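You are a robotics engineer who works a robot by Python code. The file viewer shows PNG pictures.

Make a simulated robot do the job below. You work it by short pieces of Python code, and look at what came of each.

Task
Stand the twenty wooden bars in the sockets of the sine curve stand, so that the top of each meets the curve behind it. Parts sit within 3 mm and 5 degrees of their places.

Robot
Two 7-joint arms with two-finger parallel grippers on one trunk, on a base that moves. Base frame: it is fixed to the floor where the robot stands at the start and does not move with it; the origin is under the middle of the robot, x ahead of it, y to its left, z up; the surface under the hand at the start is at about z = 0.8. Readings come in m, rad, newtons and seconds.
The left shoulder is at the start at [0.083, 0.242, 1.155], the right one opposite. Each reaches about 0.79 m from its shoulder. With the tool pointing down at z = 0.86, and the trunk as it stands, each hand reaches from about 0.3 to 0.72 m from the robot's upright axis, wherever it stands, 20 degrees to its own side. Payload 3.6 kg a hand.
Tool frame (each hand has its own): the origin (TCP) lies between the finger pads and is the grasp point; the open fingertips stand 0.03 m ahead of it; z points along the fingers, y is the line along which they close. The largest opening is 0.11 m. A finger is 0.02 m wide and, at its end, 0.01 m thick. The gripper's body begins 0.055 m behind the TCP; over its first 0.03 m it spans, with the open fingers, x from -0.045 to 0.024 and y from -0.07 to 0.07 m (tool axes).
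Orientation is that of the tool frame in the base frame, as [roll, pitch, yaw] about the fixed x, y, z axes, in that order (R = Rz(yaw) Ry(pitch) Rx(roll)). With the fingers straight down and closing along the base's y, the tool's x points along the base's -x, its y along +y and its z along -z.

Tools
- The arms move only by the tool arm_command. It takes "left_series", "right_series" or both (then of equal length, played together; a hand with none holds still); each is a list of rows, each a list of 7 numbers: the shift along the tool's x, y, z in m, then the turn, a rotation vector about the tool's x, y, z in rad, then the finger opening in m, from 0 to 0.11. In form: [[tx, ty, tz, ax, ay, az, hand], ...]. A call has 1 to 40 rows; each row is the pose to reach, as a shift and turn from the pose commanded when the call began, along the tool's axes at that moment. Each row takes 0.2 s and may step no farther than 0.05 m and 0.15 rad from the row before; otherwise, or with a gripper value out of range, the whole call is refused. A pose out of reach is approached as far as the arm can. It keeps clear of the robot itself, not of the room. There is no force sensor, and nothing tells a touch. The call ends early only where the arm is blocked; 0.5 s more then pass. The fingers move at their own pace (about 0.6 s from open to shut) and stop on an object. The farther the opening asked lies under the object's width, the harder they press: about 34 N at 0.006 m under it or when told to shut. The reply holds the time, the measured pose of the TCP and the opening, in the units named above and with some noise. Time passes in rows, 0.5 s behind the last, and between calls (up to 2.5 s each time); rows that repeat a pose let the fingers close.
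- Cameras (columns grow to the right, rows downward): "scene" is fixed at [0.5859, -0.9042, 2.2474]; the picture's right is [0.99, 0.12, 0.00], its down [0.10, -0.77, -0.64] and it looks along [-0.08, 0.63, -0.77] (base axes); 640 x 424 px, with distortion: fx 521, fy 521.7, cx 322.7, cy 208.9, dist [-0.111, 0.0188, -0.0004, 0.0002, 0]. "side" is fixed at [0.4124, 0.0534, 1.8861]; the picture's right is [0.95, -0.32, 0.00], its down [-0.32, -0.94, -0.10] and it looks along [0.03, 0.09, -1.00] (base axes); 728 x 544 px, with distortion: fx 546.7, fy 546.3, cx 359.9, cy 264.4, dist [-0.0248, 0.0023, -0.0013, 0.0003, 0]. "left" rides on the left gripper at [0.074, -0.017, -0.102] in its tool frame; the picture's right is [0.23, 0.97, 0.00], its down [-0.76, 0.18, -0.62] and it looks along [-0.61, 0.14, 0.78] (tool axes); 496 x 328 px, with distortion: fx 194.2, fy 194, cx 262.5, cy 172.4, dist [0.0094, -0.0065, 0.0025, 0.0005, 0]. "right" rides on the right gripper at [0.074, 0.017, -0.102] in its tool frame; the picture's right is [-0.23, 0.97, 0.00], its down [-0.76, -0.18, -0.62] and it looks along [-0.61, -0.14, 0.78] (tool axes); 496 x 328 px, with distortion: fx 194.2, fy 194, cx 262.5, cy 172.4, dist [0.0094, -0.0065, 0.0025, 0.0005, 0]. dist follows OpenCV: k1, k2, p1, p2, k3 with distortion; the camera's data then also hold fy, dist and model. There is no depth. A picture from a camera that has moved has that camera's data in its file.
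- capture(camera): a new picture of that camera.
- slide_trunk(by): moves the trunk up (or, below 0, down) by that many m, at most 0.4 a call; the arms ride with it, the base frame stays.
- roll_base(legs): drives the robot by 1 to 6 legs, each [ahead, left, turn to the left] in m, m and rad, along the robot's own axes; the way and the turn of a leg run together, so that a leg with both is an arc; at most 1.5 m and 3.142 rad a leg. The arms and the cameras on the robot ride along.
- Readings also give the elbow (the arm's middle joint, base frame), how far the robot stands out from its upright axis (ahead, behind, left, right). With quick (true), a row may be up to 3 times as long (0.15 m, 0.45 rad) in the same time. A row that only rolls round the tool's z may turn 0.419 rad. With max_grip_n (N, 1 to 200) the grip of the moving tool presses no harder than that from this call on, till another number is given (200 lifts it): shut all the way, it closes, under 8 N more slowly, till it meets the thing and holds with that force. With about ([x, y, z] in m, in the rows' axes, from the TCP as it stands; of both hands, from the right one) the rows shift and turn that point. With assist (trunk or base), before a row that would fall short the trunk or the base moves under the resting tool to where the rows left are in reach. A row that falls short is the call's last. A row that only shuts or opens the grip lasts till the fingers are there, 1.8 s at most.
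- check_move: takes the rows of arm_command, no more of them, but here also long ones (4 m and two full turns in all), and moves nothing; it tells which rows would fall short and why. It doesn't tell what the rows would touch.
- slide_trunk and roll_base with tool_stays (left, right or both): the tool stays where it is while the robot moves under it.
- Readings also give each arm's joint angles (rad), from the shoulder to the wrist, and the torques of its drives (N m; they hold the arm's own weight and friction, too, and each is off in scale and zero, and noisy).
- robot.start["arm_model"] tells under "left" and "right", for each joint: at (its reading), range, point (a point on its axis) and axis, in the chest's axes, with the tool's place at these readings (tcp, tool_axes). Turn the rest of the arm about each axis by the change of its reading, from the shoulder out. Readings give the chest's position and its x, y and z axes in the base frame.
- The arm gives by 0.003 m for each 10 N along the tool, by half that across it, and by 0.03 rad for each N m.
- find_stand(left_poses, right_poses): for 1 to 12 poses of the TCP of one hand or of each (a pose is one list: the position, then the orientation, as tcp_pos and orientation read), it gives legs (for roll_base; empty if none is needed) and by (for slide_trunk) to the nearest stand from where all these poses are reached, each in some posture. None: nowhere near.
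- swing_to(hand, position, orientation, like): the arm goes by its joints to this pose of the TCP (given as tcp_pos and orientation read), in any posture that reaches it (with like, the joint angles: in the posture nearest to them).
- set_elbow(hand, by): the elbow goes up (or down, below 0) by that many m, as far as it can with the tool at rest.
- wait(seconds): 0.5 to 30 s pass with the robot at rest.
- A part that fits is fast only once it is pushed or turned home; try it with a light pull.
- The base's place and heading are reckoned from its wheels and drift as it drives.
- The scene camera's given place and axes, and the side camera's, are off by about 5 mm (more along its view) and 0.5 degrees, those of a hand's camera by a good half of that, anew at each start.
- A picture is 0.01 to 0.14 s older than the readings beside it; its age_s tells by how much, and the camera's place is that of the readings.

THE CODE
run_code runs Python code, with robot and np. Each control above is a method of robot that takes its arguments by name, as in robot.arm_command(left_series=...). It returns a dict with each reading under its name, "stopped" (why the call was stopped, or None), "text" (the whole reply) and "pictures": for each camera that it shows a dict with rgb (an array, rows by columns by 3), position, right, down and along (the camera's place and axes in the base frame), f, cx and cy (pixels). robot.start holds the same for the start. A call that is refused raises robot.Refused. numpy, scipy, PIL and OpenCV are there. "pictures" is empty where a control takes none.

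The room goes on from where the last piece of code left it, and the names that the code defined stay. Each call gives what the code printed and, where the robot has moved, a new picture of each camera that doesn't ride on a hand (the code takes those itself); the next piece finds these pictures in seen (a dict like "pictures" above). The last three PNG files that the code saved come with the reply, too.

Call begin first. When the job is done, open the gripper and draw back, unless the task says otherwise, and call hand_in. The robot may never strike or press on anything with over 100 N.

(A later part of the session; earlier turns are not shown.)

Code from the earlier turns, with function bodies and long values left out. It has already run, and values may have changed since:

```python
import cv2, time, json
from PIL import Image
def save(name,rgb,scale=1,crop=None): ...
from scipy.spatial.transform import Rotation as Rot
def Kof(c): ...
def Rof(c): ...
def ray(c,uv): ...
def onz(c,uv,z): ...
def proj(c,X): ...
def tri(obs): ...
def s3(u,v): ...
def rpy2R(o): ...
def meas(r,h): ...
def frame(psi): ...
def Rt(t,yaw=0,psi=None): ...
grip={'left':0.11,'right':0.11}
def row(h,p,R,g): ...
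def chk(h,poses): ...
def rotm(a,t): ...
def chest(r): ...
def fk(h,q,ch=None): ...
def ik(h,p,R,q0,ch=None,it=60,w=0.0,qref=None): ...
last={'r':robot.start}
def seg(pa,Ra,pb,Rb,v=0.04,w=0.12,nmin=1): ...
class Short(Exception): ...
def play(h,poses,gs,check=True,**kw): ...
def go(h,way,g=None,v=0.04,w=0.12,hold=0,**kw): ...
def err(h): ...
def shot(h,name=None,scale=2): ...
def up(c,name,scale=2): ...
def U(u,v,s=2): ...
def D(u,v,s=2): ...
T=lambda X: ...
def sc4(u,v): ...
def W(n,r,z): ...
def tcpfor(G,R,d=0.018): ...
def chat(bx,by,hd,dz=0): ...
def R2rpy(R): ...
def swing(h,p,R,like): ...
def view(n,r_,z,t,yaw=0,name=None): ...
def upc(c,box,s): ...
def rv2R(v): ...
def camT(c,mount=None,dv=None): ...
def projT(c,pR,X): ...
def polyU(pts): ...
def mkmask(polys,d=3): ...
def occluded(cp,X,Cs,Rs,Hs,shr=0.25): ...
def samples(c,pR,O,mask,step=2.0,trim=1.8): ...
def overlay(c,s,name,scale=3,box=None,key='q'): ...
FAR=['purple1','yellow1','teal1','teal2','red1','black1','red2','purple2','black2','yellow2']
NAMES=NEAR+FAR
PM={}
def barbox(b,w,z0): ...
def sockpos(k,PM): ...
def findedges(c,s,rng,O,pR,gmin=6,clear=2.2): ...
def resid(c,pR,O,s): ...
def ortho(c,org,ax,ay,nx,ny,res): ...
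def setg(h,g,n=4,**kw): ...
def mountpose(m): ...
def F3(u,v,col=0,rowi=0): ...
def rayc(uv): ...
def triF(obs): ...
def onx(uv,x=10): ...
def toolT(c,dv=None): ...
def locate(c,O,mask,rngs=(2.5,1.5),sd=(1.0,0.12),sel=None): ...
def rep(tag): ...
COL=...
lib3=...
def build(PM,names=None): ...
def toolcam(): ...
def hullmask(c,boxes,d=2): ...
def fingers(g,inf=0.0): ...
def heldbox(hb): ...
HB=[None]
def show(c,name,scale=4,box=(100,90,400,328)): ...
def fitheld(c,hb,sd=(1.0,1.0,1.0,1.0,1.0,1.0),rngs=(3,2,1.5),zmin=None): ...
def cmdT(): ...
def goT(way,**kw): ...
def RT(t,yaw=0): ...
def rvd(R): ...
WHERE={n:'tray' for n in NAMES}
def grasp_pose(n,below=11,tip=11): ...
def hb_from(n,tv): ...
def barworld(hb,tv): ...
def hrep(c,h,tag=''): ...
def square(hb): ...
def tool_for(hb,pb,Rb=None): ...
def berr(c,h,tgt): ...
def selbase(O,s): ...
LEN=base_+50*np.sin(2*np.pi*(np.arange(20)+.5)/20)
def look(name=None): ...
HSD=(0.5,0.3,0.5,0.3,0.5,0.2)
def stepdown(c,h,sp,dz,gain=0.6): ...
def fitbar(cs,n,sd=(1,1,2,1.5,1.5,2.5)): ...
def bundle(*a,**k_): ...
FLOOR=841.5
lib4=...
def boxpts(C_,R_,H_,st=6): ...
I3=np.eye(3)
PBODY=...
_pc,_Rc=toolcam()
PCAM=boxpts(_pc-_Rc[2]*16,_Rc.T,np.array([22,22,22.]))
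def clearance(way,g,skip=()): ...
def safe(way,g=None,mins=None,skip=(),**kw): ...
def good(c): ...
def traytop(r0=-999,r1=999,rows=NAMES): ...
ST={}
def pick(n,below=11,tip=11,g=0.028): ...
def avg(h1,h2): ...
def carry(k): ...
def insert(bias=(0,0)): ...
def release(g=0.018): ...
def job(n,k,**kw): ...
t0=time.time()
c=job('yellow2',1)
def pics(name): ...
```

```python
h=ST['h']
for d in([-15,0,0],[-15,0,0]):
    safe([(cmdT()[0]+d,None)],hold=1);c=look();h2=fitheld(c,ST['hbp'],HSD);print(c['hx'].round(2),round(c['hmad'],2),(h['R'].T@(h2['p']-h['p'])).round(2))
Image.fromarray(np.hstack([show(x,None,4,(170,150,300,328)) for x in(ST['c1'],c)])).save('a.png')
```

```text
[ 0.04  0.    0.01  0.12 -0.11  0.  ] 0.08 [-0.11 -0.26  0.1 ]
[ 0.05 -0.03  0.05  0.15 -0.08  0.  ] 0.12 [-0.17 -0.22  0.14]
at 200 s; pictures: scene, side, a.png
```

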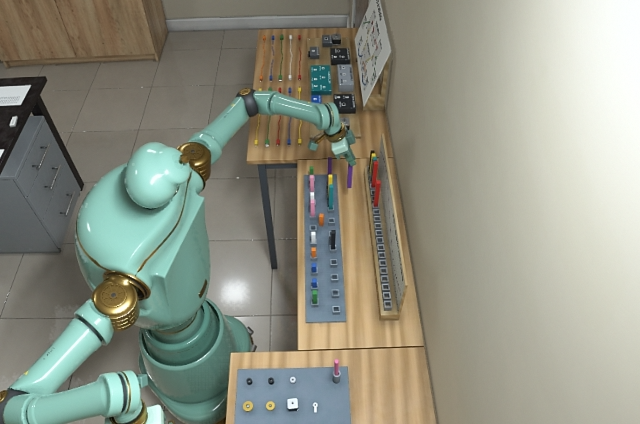

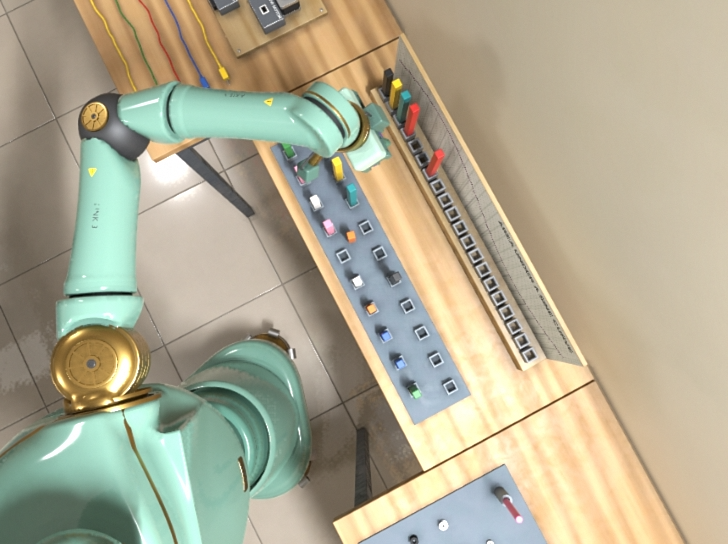

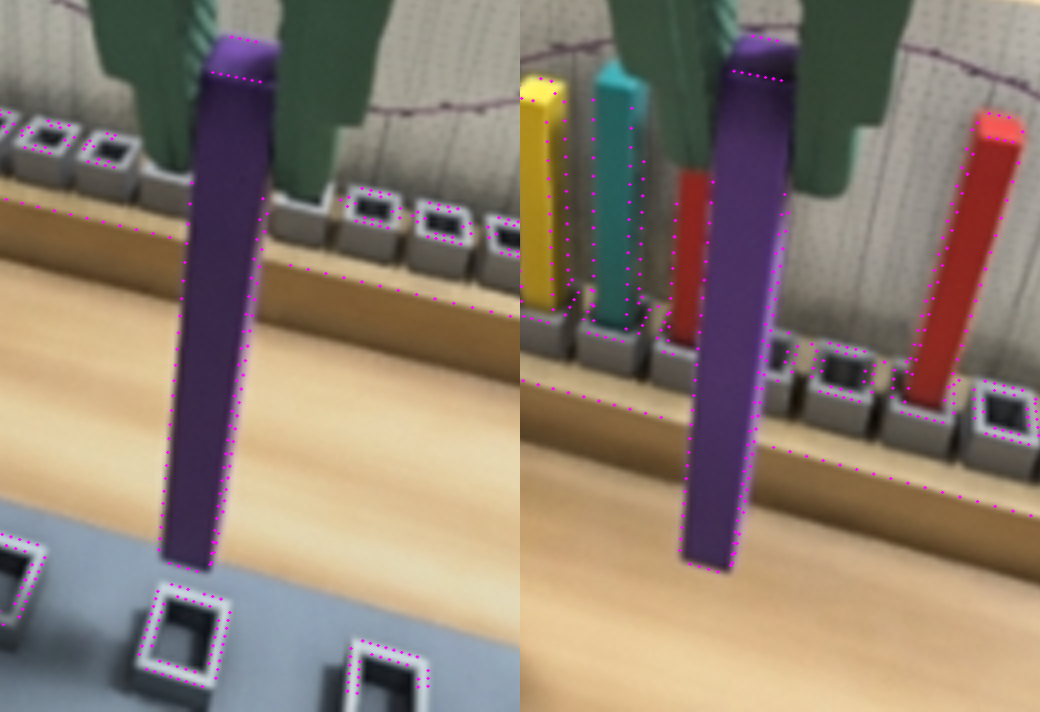

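```python
def approach():
    h=ST['h'];sp=sockpos(ST['k'],PM)
    safe([tool_for(h,(615,sp[1],892)),tool_for(h,sp+[0,0,26]),tool_for(h,sp+[0,0,14])],v=0.025,mins=dict(fing=4),hold=1)
def carry(k):
    n=ST['n'];h=ST['h'];assert COL[k]==n[:-1] and k not in WHERE.values();ST['k']=k
    sp=sockpos(k,PM);pb,Rb=barworld(h,cmdT())
    z=max(892,traytop(pb[1]-45,pb[1]+45,FAR)+18 if pb[0]<490 else 0)
    way=[(cmdT()[0]+[0,0,z-pb[2]],None),tool_for(h,(580,pb[1],z)),tool_for(h,(580,sp[1],max(895,z-30)))]
    safe(way,hold=1)
    for i in range(3):
        c=look();h2=fitheld(c,ST['hbp'],HSD);ST['c2']=c
        d=h['R'].T@(h2['p']-h['p']);print(' held',c['hx'].round(2),c['hn'],round(c['hmad'],2),'diff',d.round(2))
        if np.abs(d).max()<0.9: break
        safe([(cmdT()[0]+[8,0,10],None)],hold=1)
    else: show(c,'bad');raise Short('held bar moved')
    h=avg(h,h2);ST['h']=h;HB[0]=h
    approach()
ST['h']=HB[0]=avg(h,h2)
approach();insert();release();pics('a')
job('purple1',5);pics('b')
print(last['r']['left_joint angles'],last['r']['left_elbow'])
```

```text
insert [[1.1, 0.5, 6.4], [0.6, 0.2, 4.7], [-0.1, 0.2, 2.9], [-0.3, 0.2, -3.4], [-0.8, 0.0, -10.0], [-0.7, 0.0, -17.0], [-0.4, 0.1, -20.6]] tilt [0.1 0.  0.3] slip [-0.2  0.1  0.3  0.1 -0.2 -0. ]
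 stands purple2 4 [-0.4 -0.1 -0.4 -0.1 -0.1  0.7]
purple1 grasp err [ 0.5 -0.4 -0.3] width 13.6
 held [-0.19  0.02 -0.35  0.2  -0.08  0.  ] 84 0.14 w 0.0136
 held [ 0.14 -0.03  0.45  0.08  0.27 -0.  ] 77 0.25 diff [-0.51 -0.31  0.8 ]
 insert [[0.0, 0.5, 4.9], [0.2, 0.2, 2.9], [0.3, -0.1, -3.9], [0.8, -0.3, -9.5], [1.0, -0.4, -17.6], [0.4, 0.2, -20.3]] tilt [-0.2 -0.3  0.2] slip [-0.4  0.  -0.3  0.2  0.2  0. ]
 stands purple1 5 [ 0.3  0.4 -0.2 -0.1 -0.5  0.4]
[1.532, 1.267, -1.162, 1.634, 1.784, -1.7, 1.127] [0.224, 0.3779, 1.1532]
at 230 s; pictures: scene, side, a.png, b.png
```

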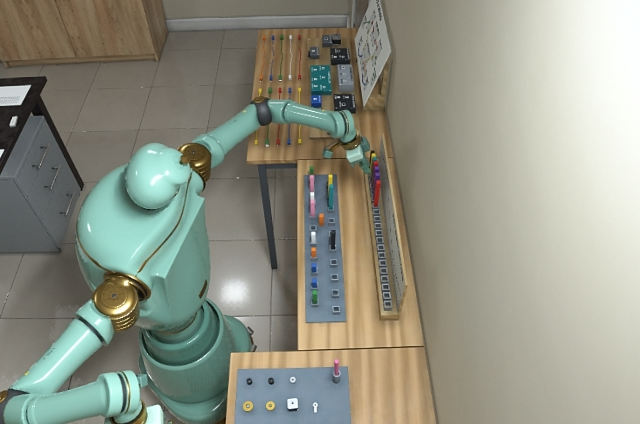

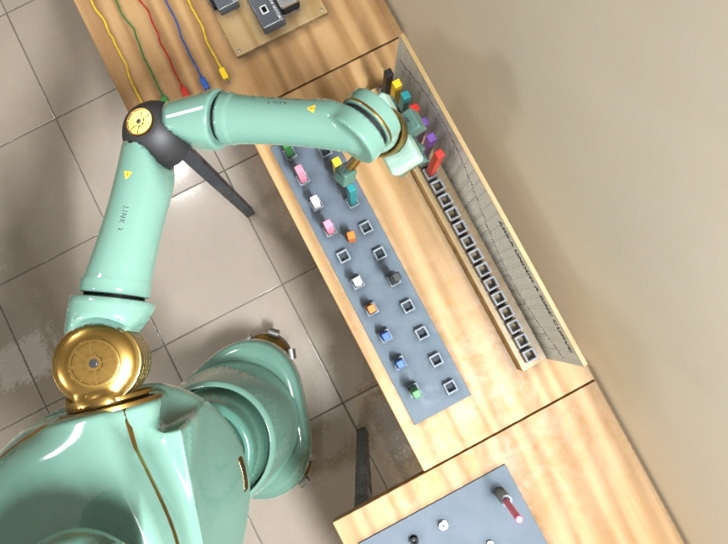

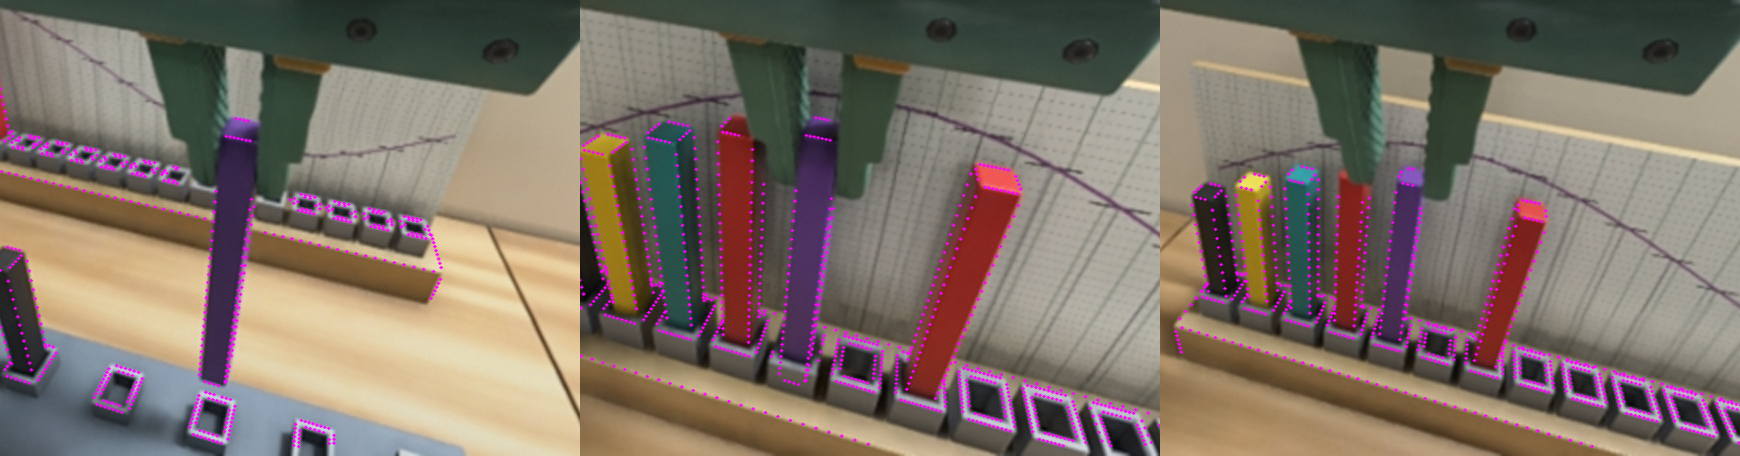

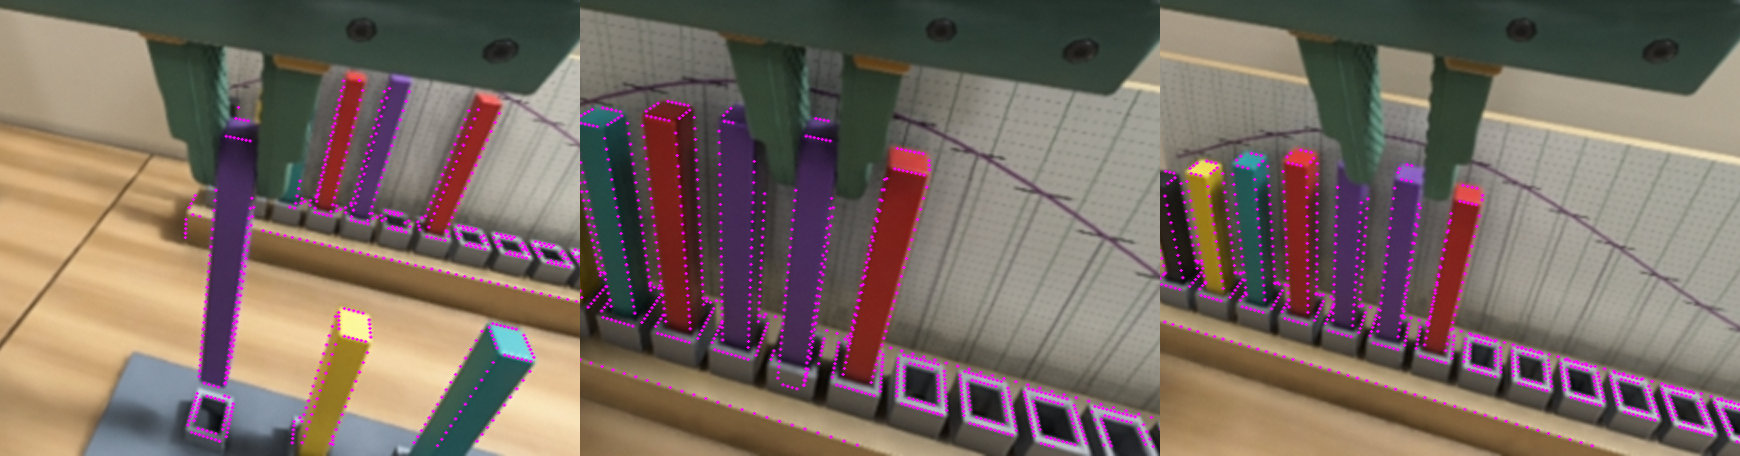

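```python
pick('blue2',below=8,tip=9);carry(15)
c=look();print(berr(c,ST['h'],sockpos(15,PM)),c['q'],last['r']['left_elbow'])
print(clearance([(cmdT()[0]+[0,0,-36],None)],18))
Image.fromarray(np.hstack([show(x,None,3,(130,110,350,300)) for x in(ST['c1'],ST['c2'],c)])).save('a.png')
s1=robot.capture(camera='scene')['pictures']['scene'];s2=robot.capture(camera='side')['pictures']['side']
save('b',s1['rgb'],6,(300,170,440,320));save('c',s2['rgb'],5,(400,220,600,400))
```

```text
blue2 grasp err [0.1 0.2 0.7] width 12.9
 held [ 0.02  0.29 -0.25  0.05 -0.34 -0.01] 45 0.16 w 0.0129
 held [-0.07  0.11 -0.19  0.03 -0.28 -0.  ] 49 0.09 diff [-0.13 -0.18  0.05]
(array([ 1.4391, -2.2053, 14.9313]), array([ 0.0328, -0.2754,  0.1111])) [1.489, 0.461, -1.333, 1.22, 1.443, -1.646, 1.522] [0.3714, 0.1848, 1.1043]
{'body': (15.2, 'board'), 'cam': (999, ''), 'fing': (5.9, 'so16'), 'bar': (0.0, 'so15')}
at 242 s; pictures: scene, side, a.png, b.png, c.png
```

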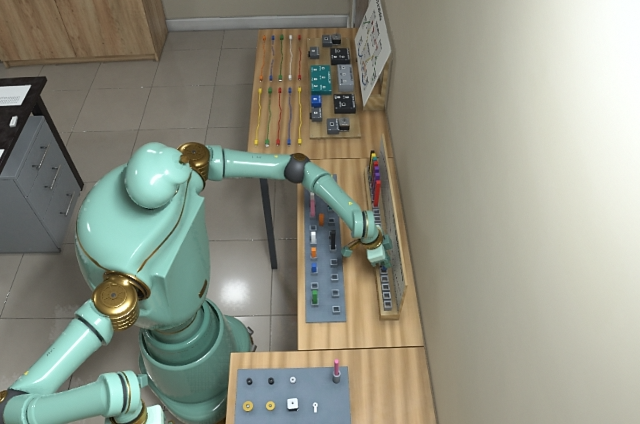

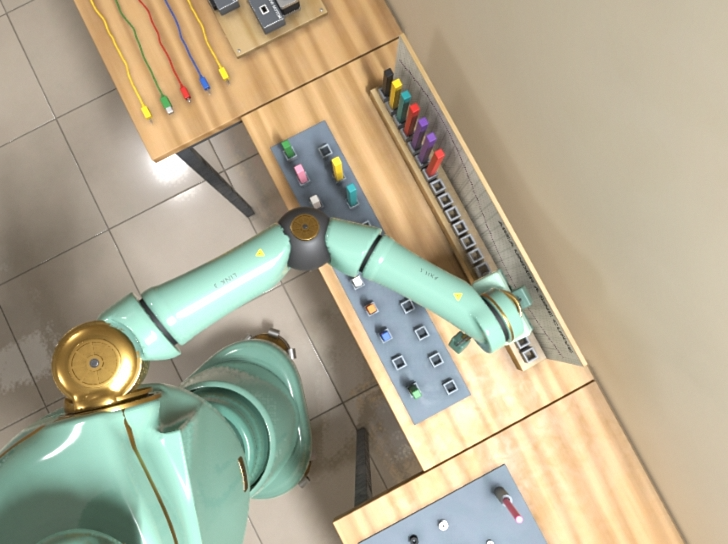

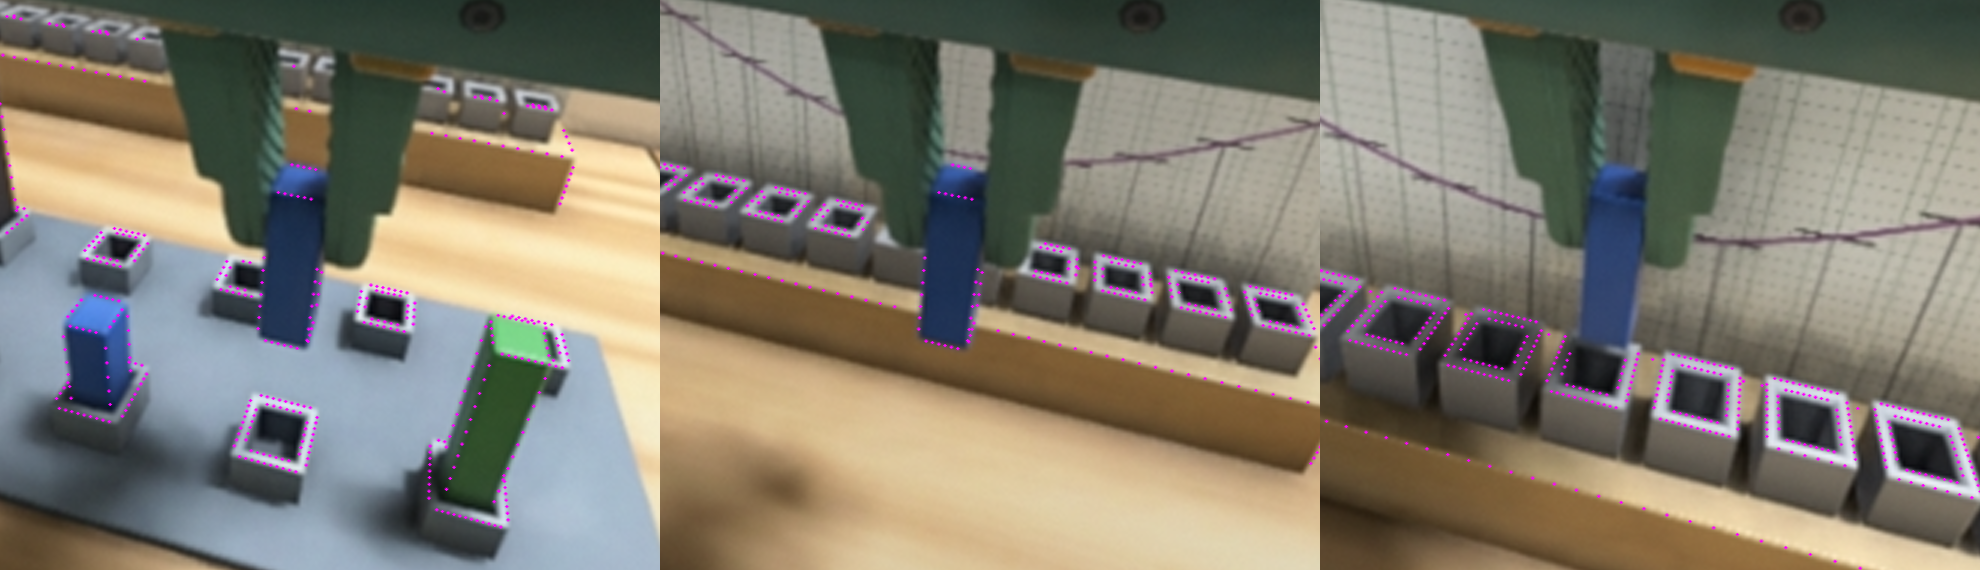

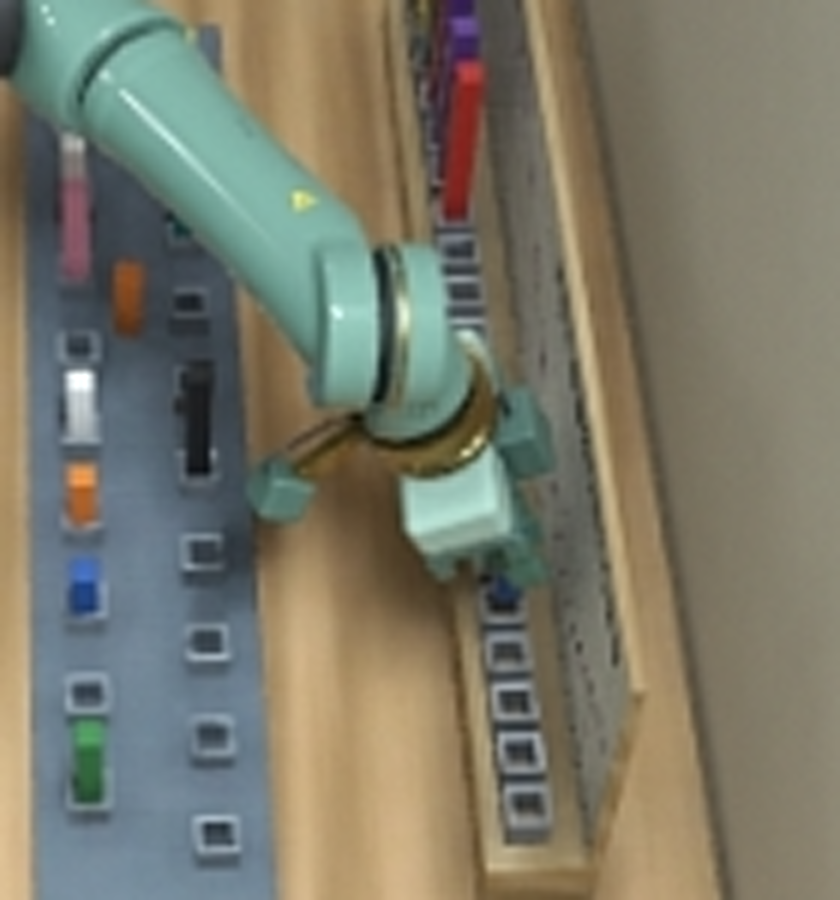

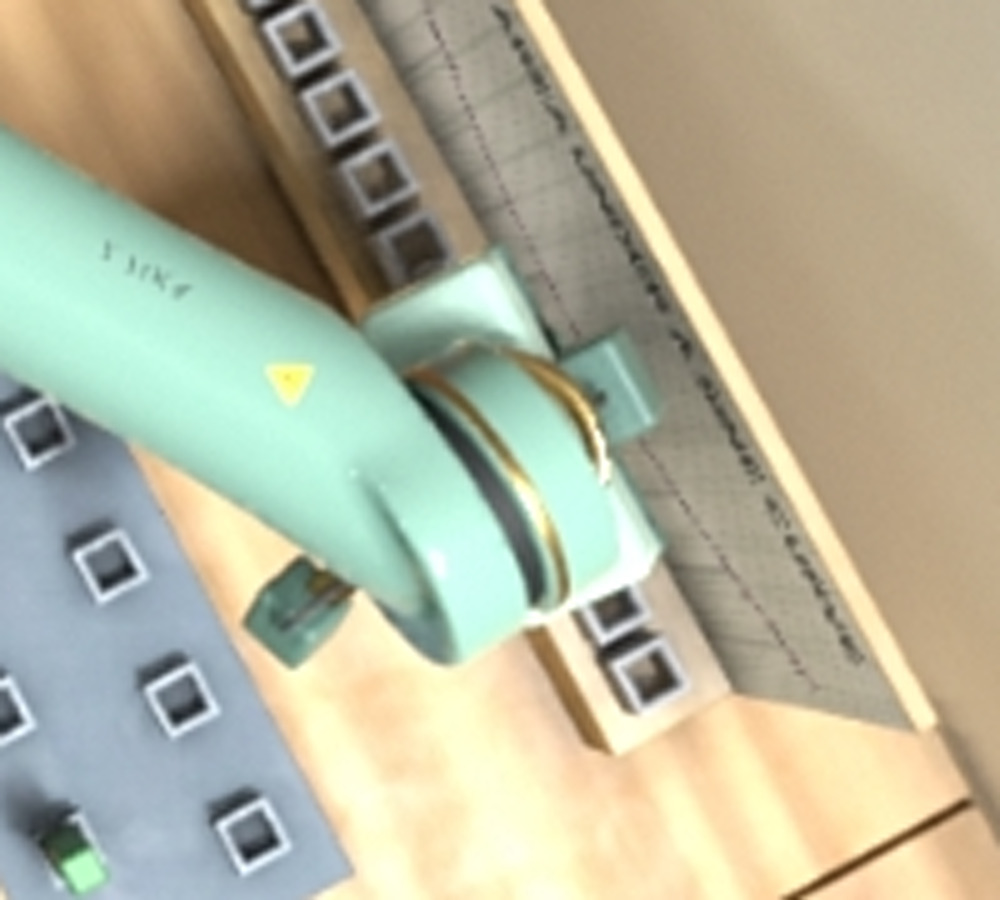

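```python
insert();release();pics('a')
job('blue1',14,below=8,tip=9);pics('b')
print(last['r']['left_joint angles'],last['r']['left_elbow'])
```

```text
insert [[0.8, 0.2, 6.0], [-0.2, -0.2, 3.4], [-0.7, 0.9, 2.7], [0.3, -0.7, 2.0], [-0.0, 0.3, 1.6], [0.8, 0.7, -2.7], [0.1, 0.3, -10.0], [0.2, 0.0, -17.2], [0.1, -0.0, -20.8]] tilt [ 0.  -0.3  0.1] slip [-0.2  0.   0.  -0.  -0.2  0. ]
 stands blue2 15 [ 0.   0.  -0.3  0.2 -0.  -0.4]
blue1 grasp err [-0.3  0.2  0.3] width 13.5
 held [-0.17  0.33 -0.42  0.08 -0.27 -0.01] 48 0.18 w 0.0135
 held [-0.25  0.16 -0.42  0.08 -0.24 -0.01] 46 0.09 diff [-0.1  -0.17  0.01]
 insert [[-0.6, -1.0, 5.8], [-1.0, -0.5, 3.0], [-0.1, 0.3, 1.5], [0.1, 0.4, -2.2], [0.4, 0.5, -11.1], [0.4, 0.4, -17.0], [0.3, -0.0, -21.2]] tilt [ 0.2 -0.2  0.1] slip [-0.1  0.2 -0.   0.  -0.2 -0. ]
 stands blue1 14 [ 0.2  0.1 -0.3  0.1  0.2 -0.6]
[1.477, 0.646, -1.339, 1.56, 1.508, -1.765, 1.705] [0.3491, 0.2366, 1.1039]
at 272 s; pictures: scene, side, a.png, b.png
```

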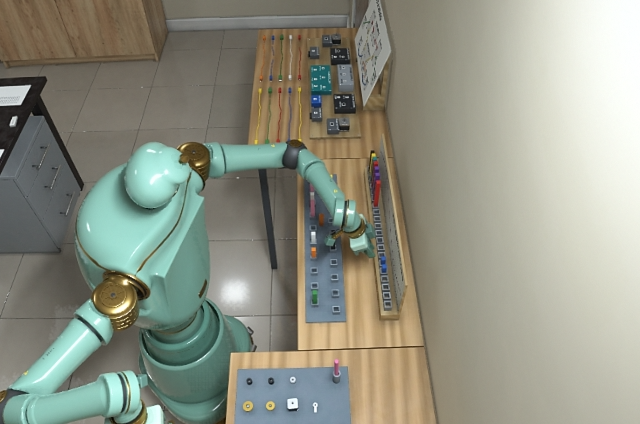

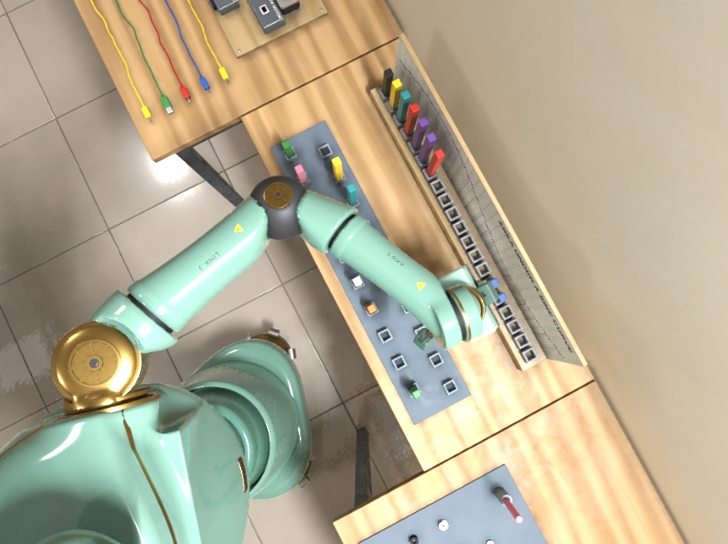

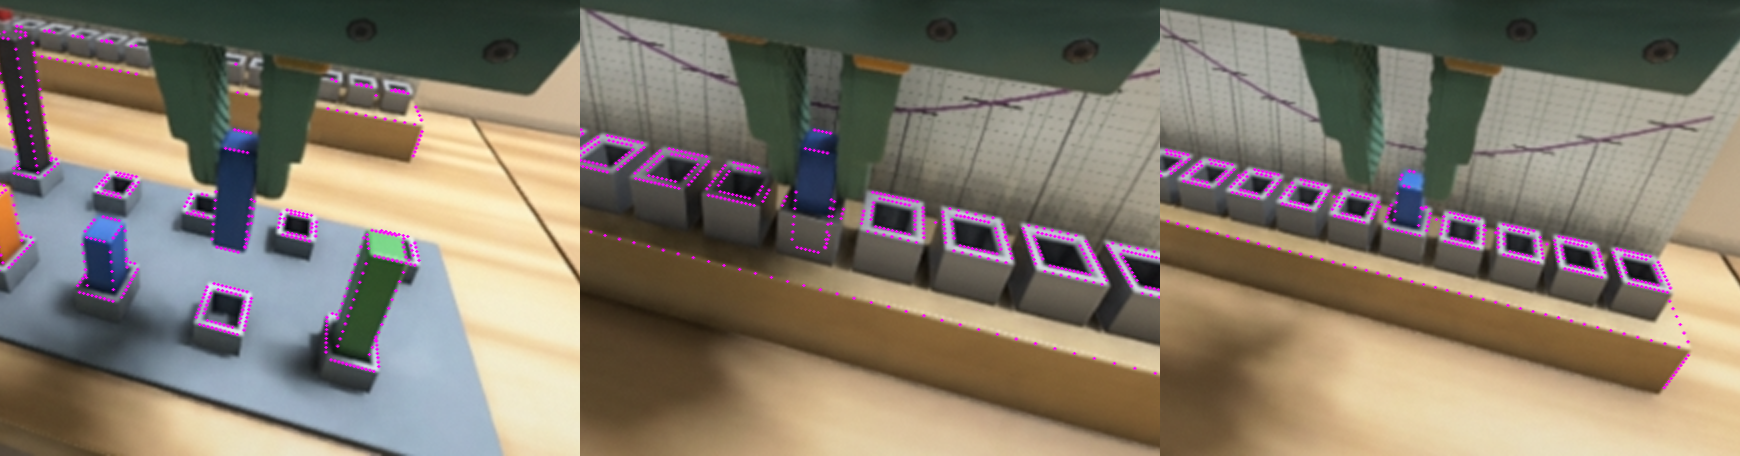

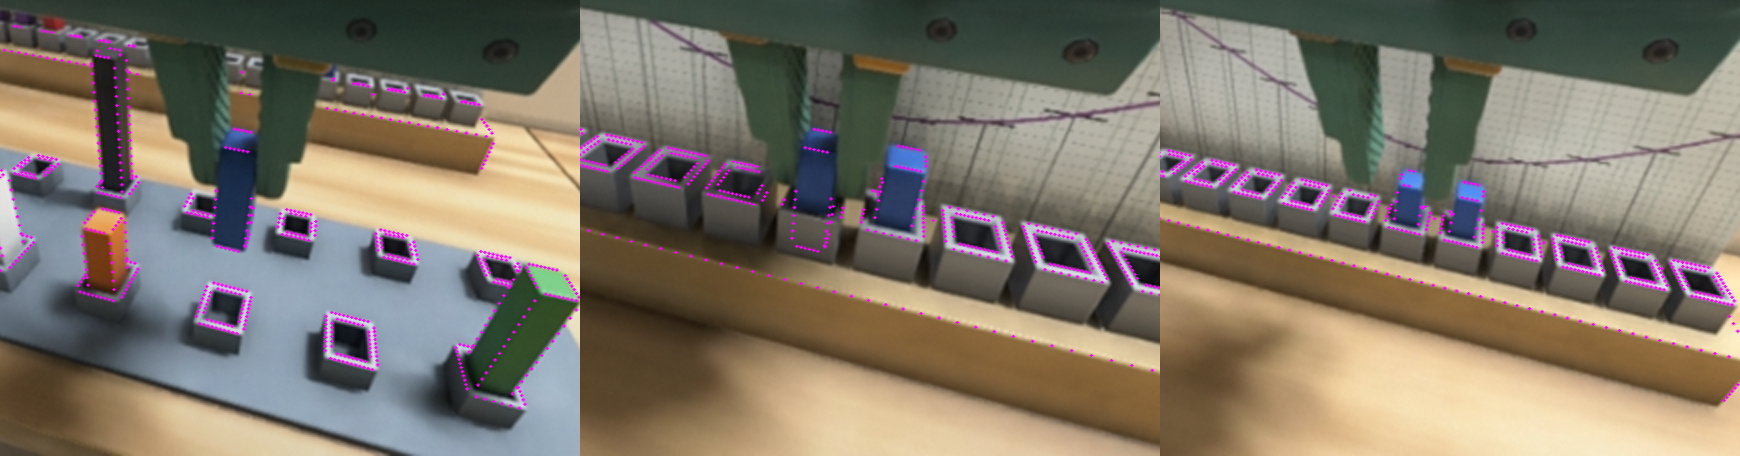

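```python
job('orange2',13,below=9,tip=9);pics('a')
job('white2',12,below=10,tip=10);pics('b')
job('white1',17,below=10,tip=10);pics('c')
print(last['r']['left_joint angles'],last['r']['left_elbow'])
```

```text
orange2 grasp err [ 1.2  0.5 -0.3] width 13.100000000000001
 held [ 0.18  0.47  0.22  0.14 -0.19 -0.01] 48 0.14 w 0.0131
 held [ 0.03  0.27  0.22  0.06 -0.16 -0.01] 48 0.19 diff [-0.17 -0.26 -0.  ]
 insert [[0.5, -1.4, 6.3], [0.0, -0.4, 3.6], [-0.2, 0.0, 2.4], [-0.3, 0.1, -3.5], [0.4, 0.1, -9.6], [-0.3, 0.9, -17.9], [0.3, 0.2, -20.9]] tilt [-0.  -0.1  0.1] slip [-0.   0.1 -0.2 -0.   0.   0. ]
 stands orange2 13 [ 0.3  0.2 -0.3  0.2 -0.  -0.3]
white2 grasp err [0.2 0.2 0.5] width 13.100000000000001
 held [ 0.31  0.26  0.22  0.08 -0.1  -0.  ] 53 0.13 w 0.0131
 held [ 0.29  0.27  0.1   0.17 -0.68 -0.  ] 53 0.14 diff [ 0.49  0.09 -0.12]
 insert [[0.0, 0.2, 4.3], [-0.4, 0.4, 2.7], [0.4, 0.3, -2.7], [0.4, 0.1, -10.3], [0.2, 0.2, -16.7], [-0.3, 0.2, -20.7]] tilt [ 0.3 -0.5  0.2] slip [-0.1 -0.  -0.2 -0.1 -0.1  0. ]
 stands white2 12 [-0.2  0.1  0.1 -0.2  0.1 -0.1]
white1 grasp err [ 0.3 -0.1 -0.2] width 13.5
 held [ 0.36  0.36  0.66  0.16 -0.12 -0.02] 53 0.53 w 0.0135
Traceback (most recent call last):
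  File "code38", line 4, in <module>
    job('white1',17,below=10,tip=10);pics('c')
    ~~~^^^^^^^^^^^^^^^^^^^^^^^^^^^^^
Short: held fit
at 321 s; pictures: scene, side, a.png, b.png, bad.png
```

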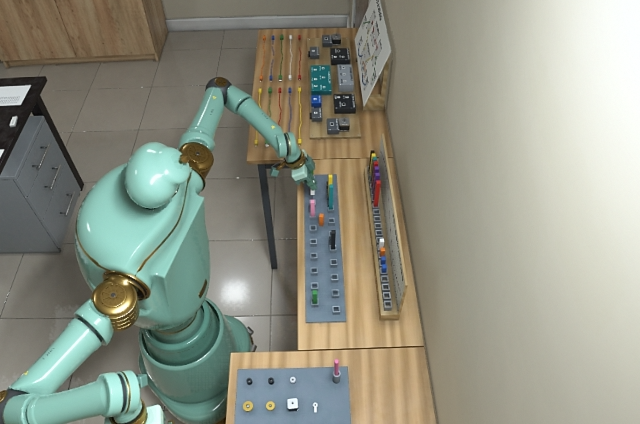

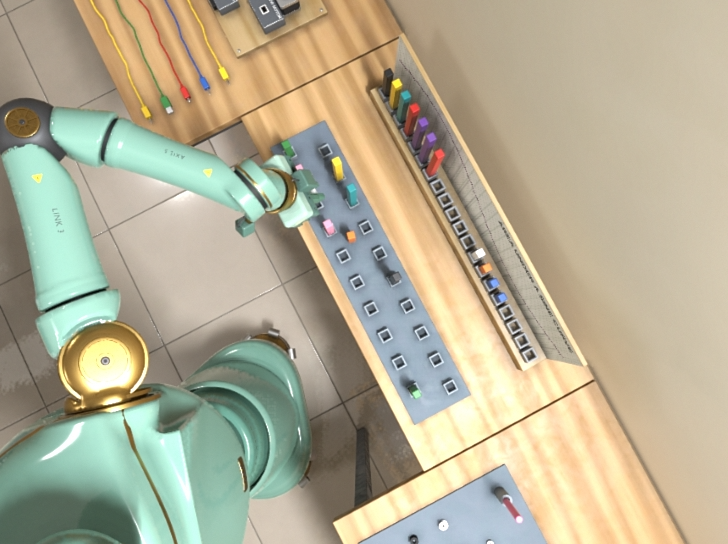

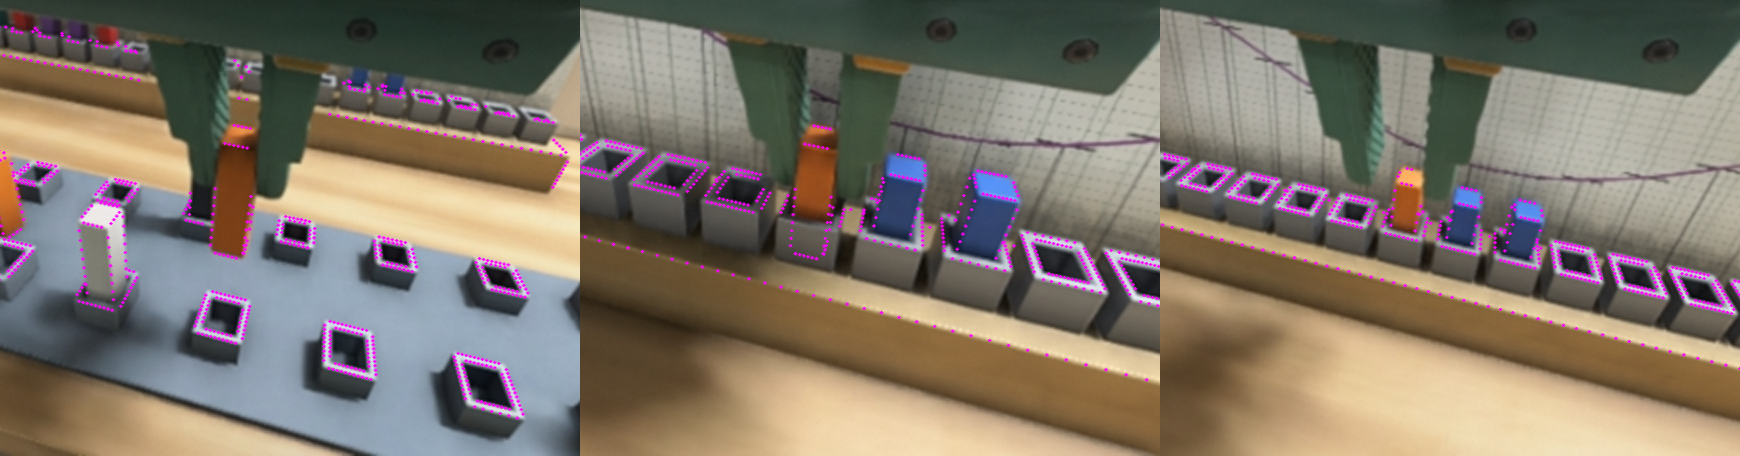

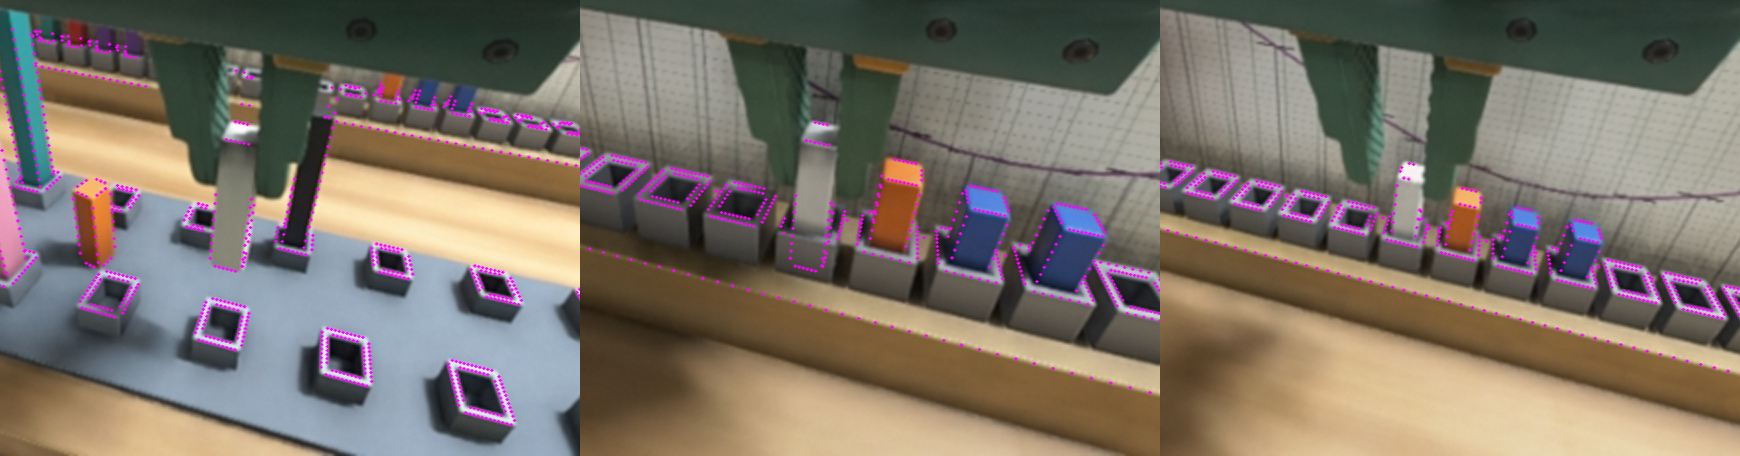

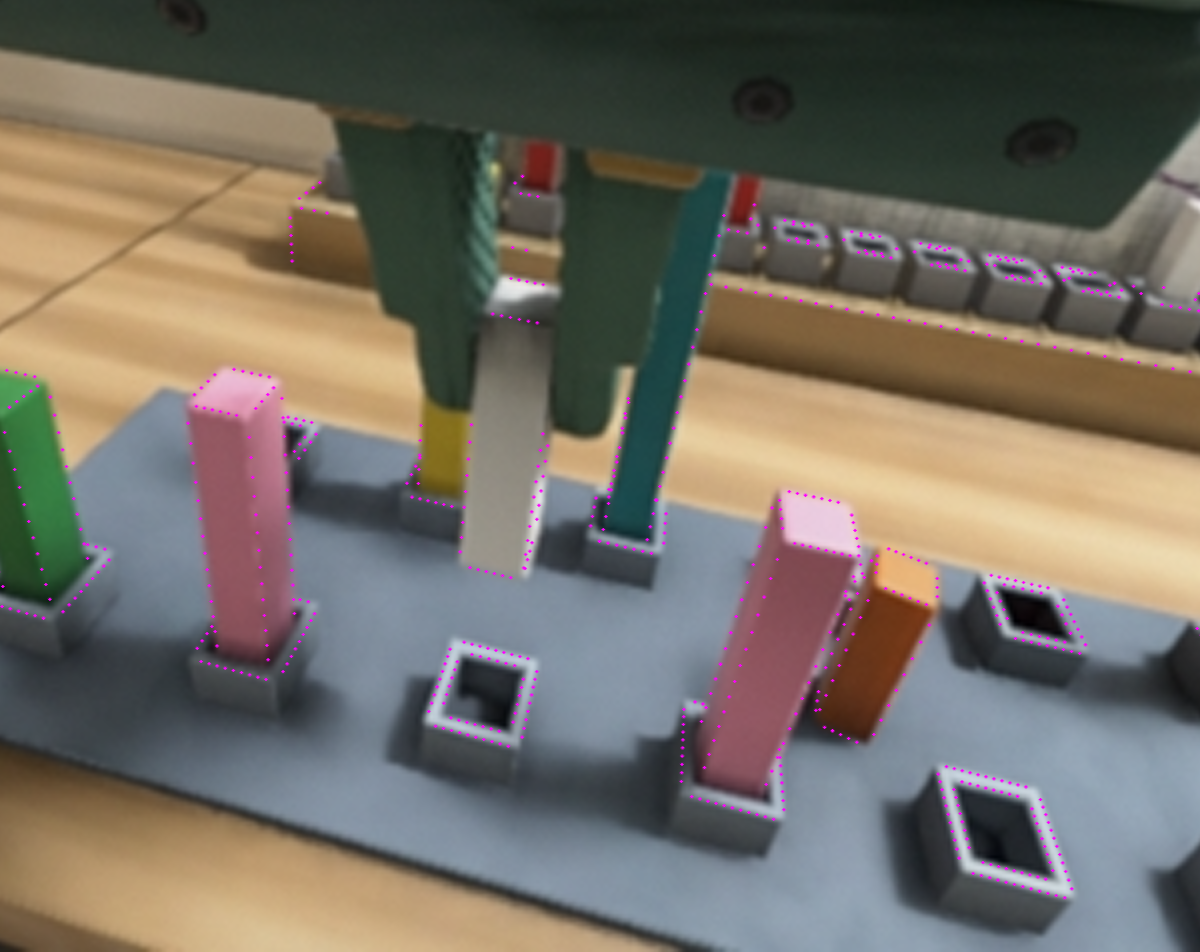

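```python
ST['h']=HB[0]=avg(ST['h'],ST['hbp'])
carry(17);insert();release();pics('a')
job('green2',18);pics('b')
print(last['r']['left_joint angles'],last['r']['left_elbow'])
```

```text
held [-0.1   0.18  0.65  0.09  0.47 -0.01] 55 0.22 diff [-0.75  0.01  0.32]
[[-1.4, -0.8, 5.8], [-0.9, -1.0, 3.0], [-0.4, 0.1, 2.2], [0.2, -0.2, -2.0], [-0.1, 0.1, -12.5], [-0.0, 0.6, -14.9]] [-0.16  0.07  0.45 -0.04 -0.71  0.  ]
Traceback (most recent call last):
  File "code39", line 3, in <module>
    carry(17);insert();release();pics('a')
              ~~~~~~^^
Short: may be caught
at 332 s; pictures: scene, side, bad.png
```

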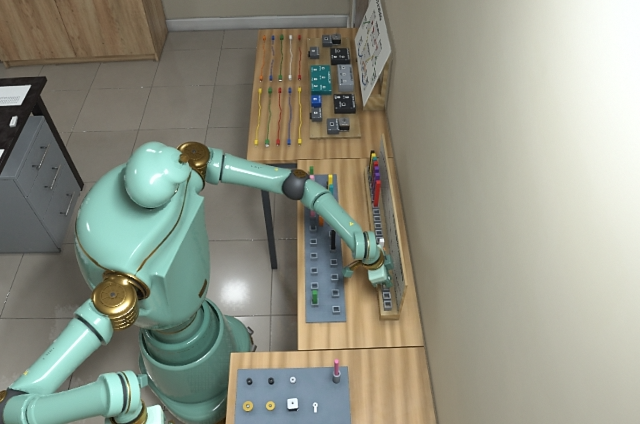

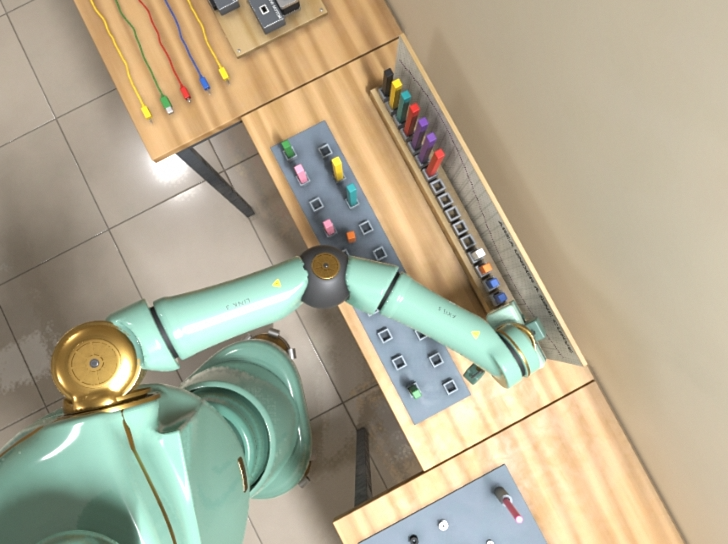

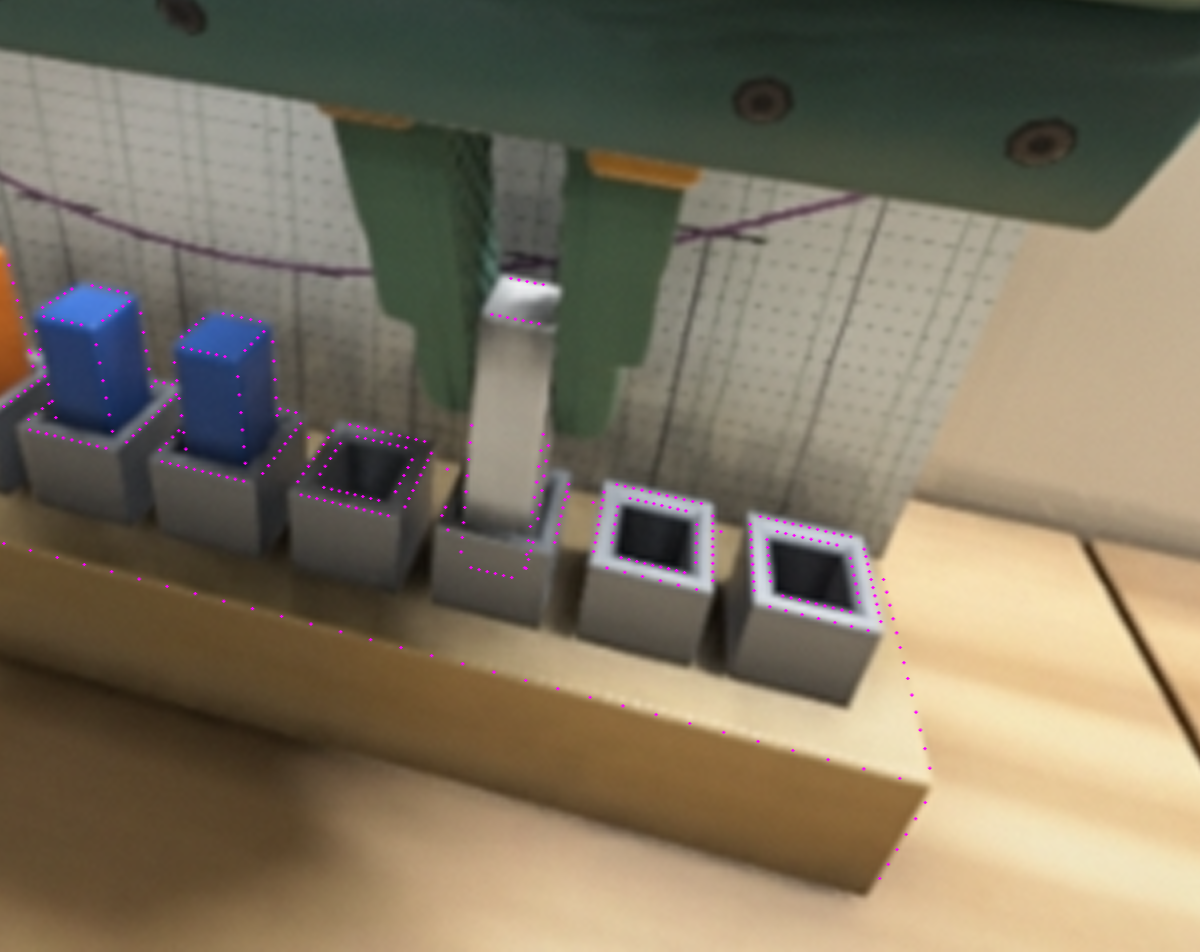

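```python
def seat(c,tgts,log,bias=(0,0)):
    h=ST['h'];sp=sockpos(ST['k'],PM)+[bias[0],bias[1],0];e,a=berr(c,h,sp);zo=[cmdT()[0][2]-e[2]]
    for tgt in tgts:
        dz=cmdT()[0][2]-(np.mean(zo)+tgt)
        c=good(stepdown(c,h,sp,dz,0.4));e,a=berr(c,h,sp);log.append(e.round(1).tolist());zo.append(cmdT()[0][2]-e[2])
        h2=fitheld(c,h,(1,0.5,1.5,0.5,1,0.2),zmin=sp[2]+3);ST['c3']=c
        if e[2]-tgt>2.2 or abs(c['hx'][2])>1.3 or np.abs(e[:2]).max()>2:
            print(log,c['hx'].round(2));show(c,'bad');goT([(cmdT()[0]+[0,0,e[2]-tgt+1],None)]);raise Short('may be caught')
    print(' insert',log,'tilt',a.round(1),'slip',c['hx'].round(1))
dep=PM['stand'][3]-FLOOR
def insert(bias=(0,0)):
    h=ST['h'];k=ST['k'];sp=sockpos(k,PM)+[bias[0],bias[1],0];log=[]
    c=good(look());e,a=berr(c,h,sp)
    if e[2]>7: c=good(stepdown(c,h,sp,e[2]-5,0.9))
    for i in range(10):
        e,a=berr(c,h,sp);log.append(e.round(1).tolist())
        if np.abs(e[:2]).max()<0.55 and e[2]<3.2: break
        c=good(stepdown(c,h,sp,np.clip((e[2]-1.5)*0.6,-1,2.2),0.6))
    else: raise Short('no alignment %s'%log)
    seat(c,(-3.5,-10,-17,-dep+0.2),log,bias)
c=look();print(berr(c,ST['h'],sockpos(17,PM)))
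seat(c,(-17,-dep+0.2),[]);release();pics('a')
job('green2',18);pics('b')
print(last['r']['left_joint angles'],last['r']['left_elbow'])
```

```text
(array([ -0.1111,   0.5866, -13.9036]), array([0.1584, 0.2143, 0.0871]))
 insert [[-0.1, 0.3, -15.8], [-0.1, 0.1, -21.3]] tilt [0.1 0.2 0.1] slip [ 0.   0.2  0.4 -0.  -0.6 -0. ]
 stands white1 17 [ 0.   0.1  0.1 -0.1  0.2 -0.2]
green2 grasp err [ 0.3 -0.5 -0.6] width 13.5
 held [ 0.29  0.23  0.59  0.02 -0.38 -0.01] 59 0.17 w 0.0135
 held [ 0.32  0.13  0.52 -0.06 -0.37 -0.  ] 58 0.15 diff [ 0.02 -0.19 -0.07]
 insert [[-0.1, -0.8, 3.6], [-0.3, -0.4, 3.3], [0.2, 0.3, 1.7], [-0.4, -0.2, -2.8], [-0.7, -0.3, -10.5], [-0.4, -0.3, -17.4], [-0.0, -0.2, -20.6]] tilt [-0.  -0.1  0.1] slip [-0.1  0.1  0.   0.1 -0.1  0. ]
 stands green2 18 [0.  0.  0.  0.1 0.2 0.1]
[1.536, 0.272, -1.325, 1.232, 1.503, -1.838, 1.761] [0.3818, 0.1269, 1.1122]
at 357 s; pictures: scene, side, a.png, b.png
```

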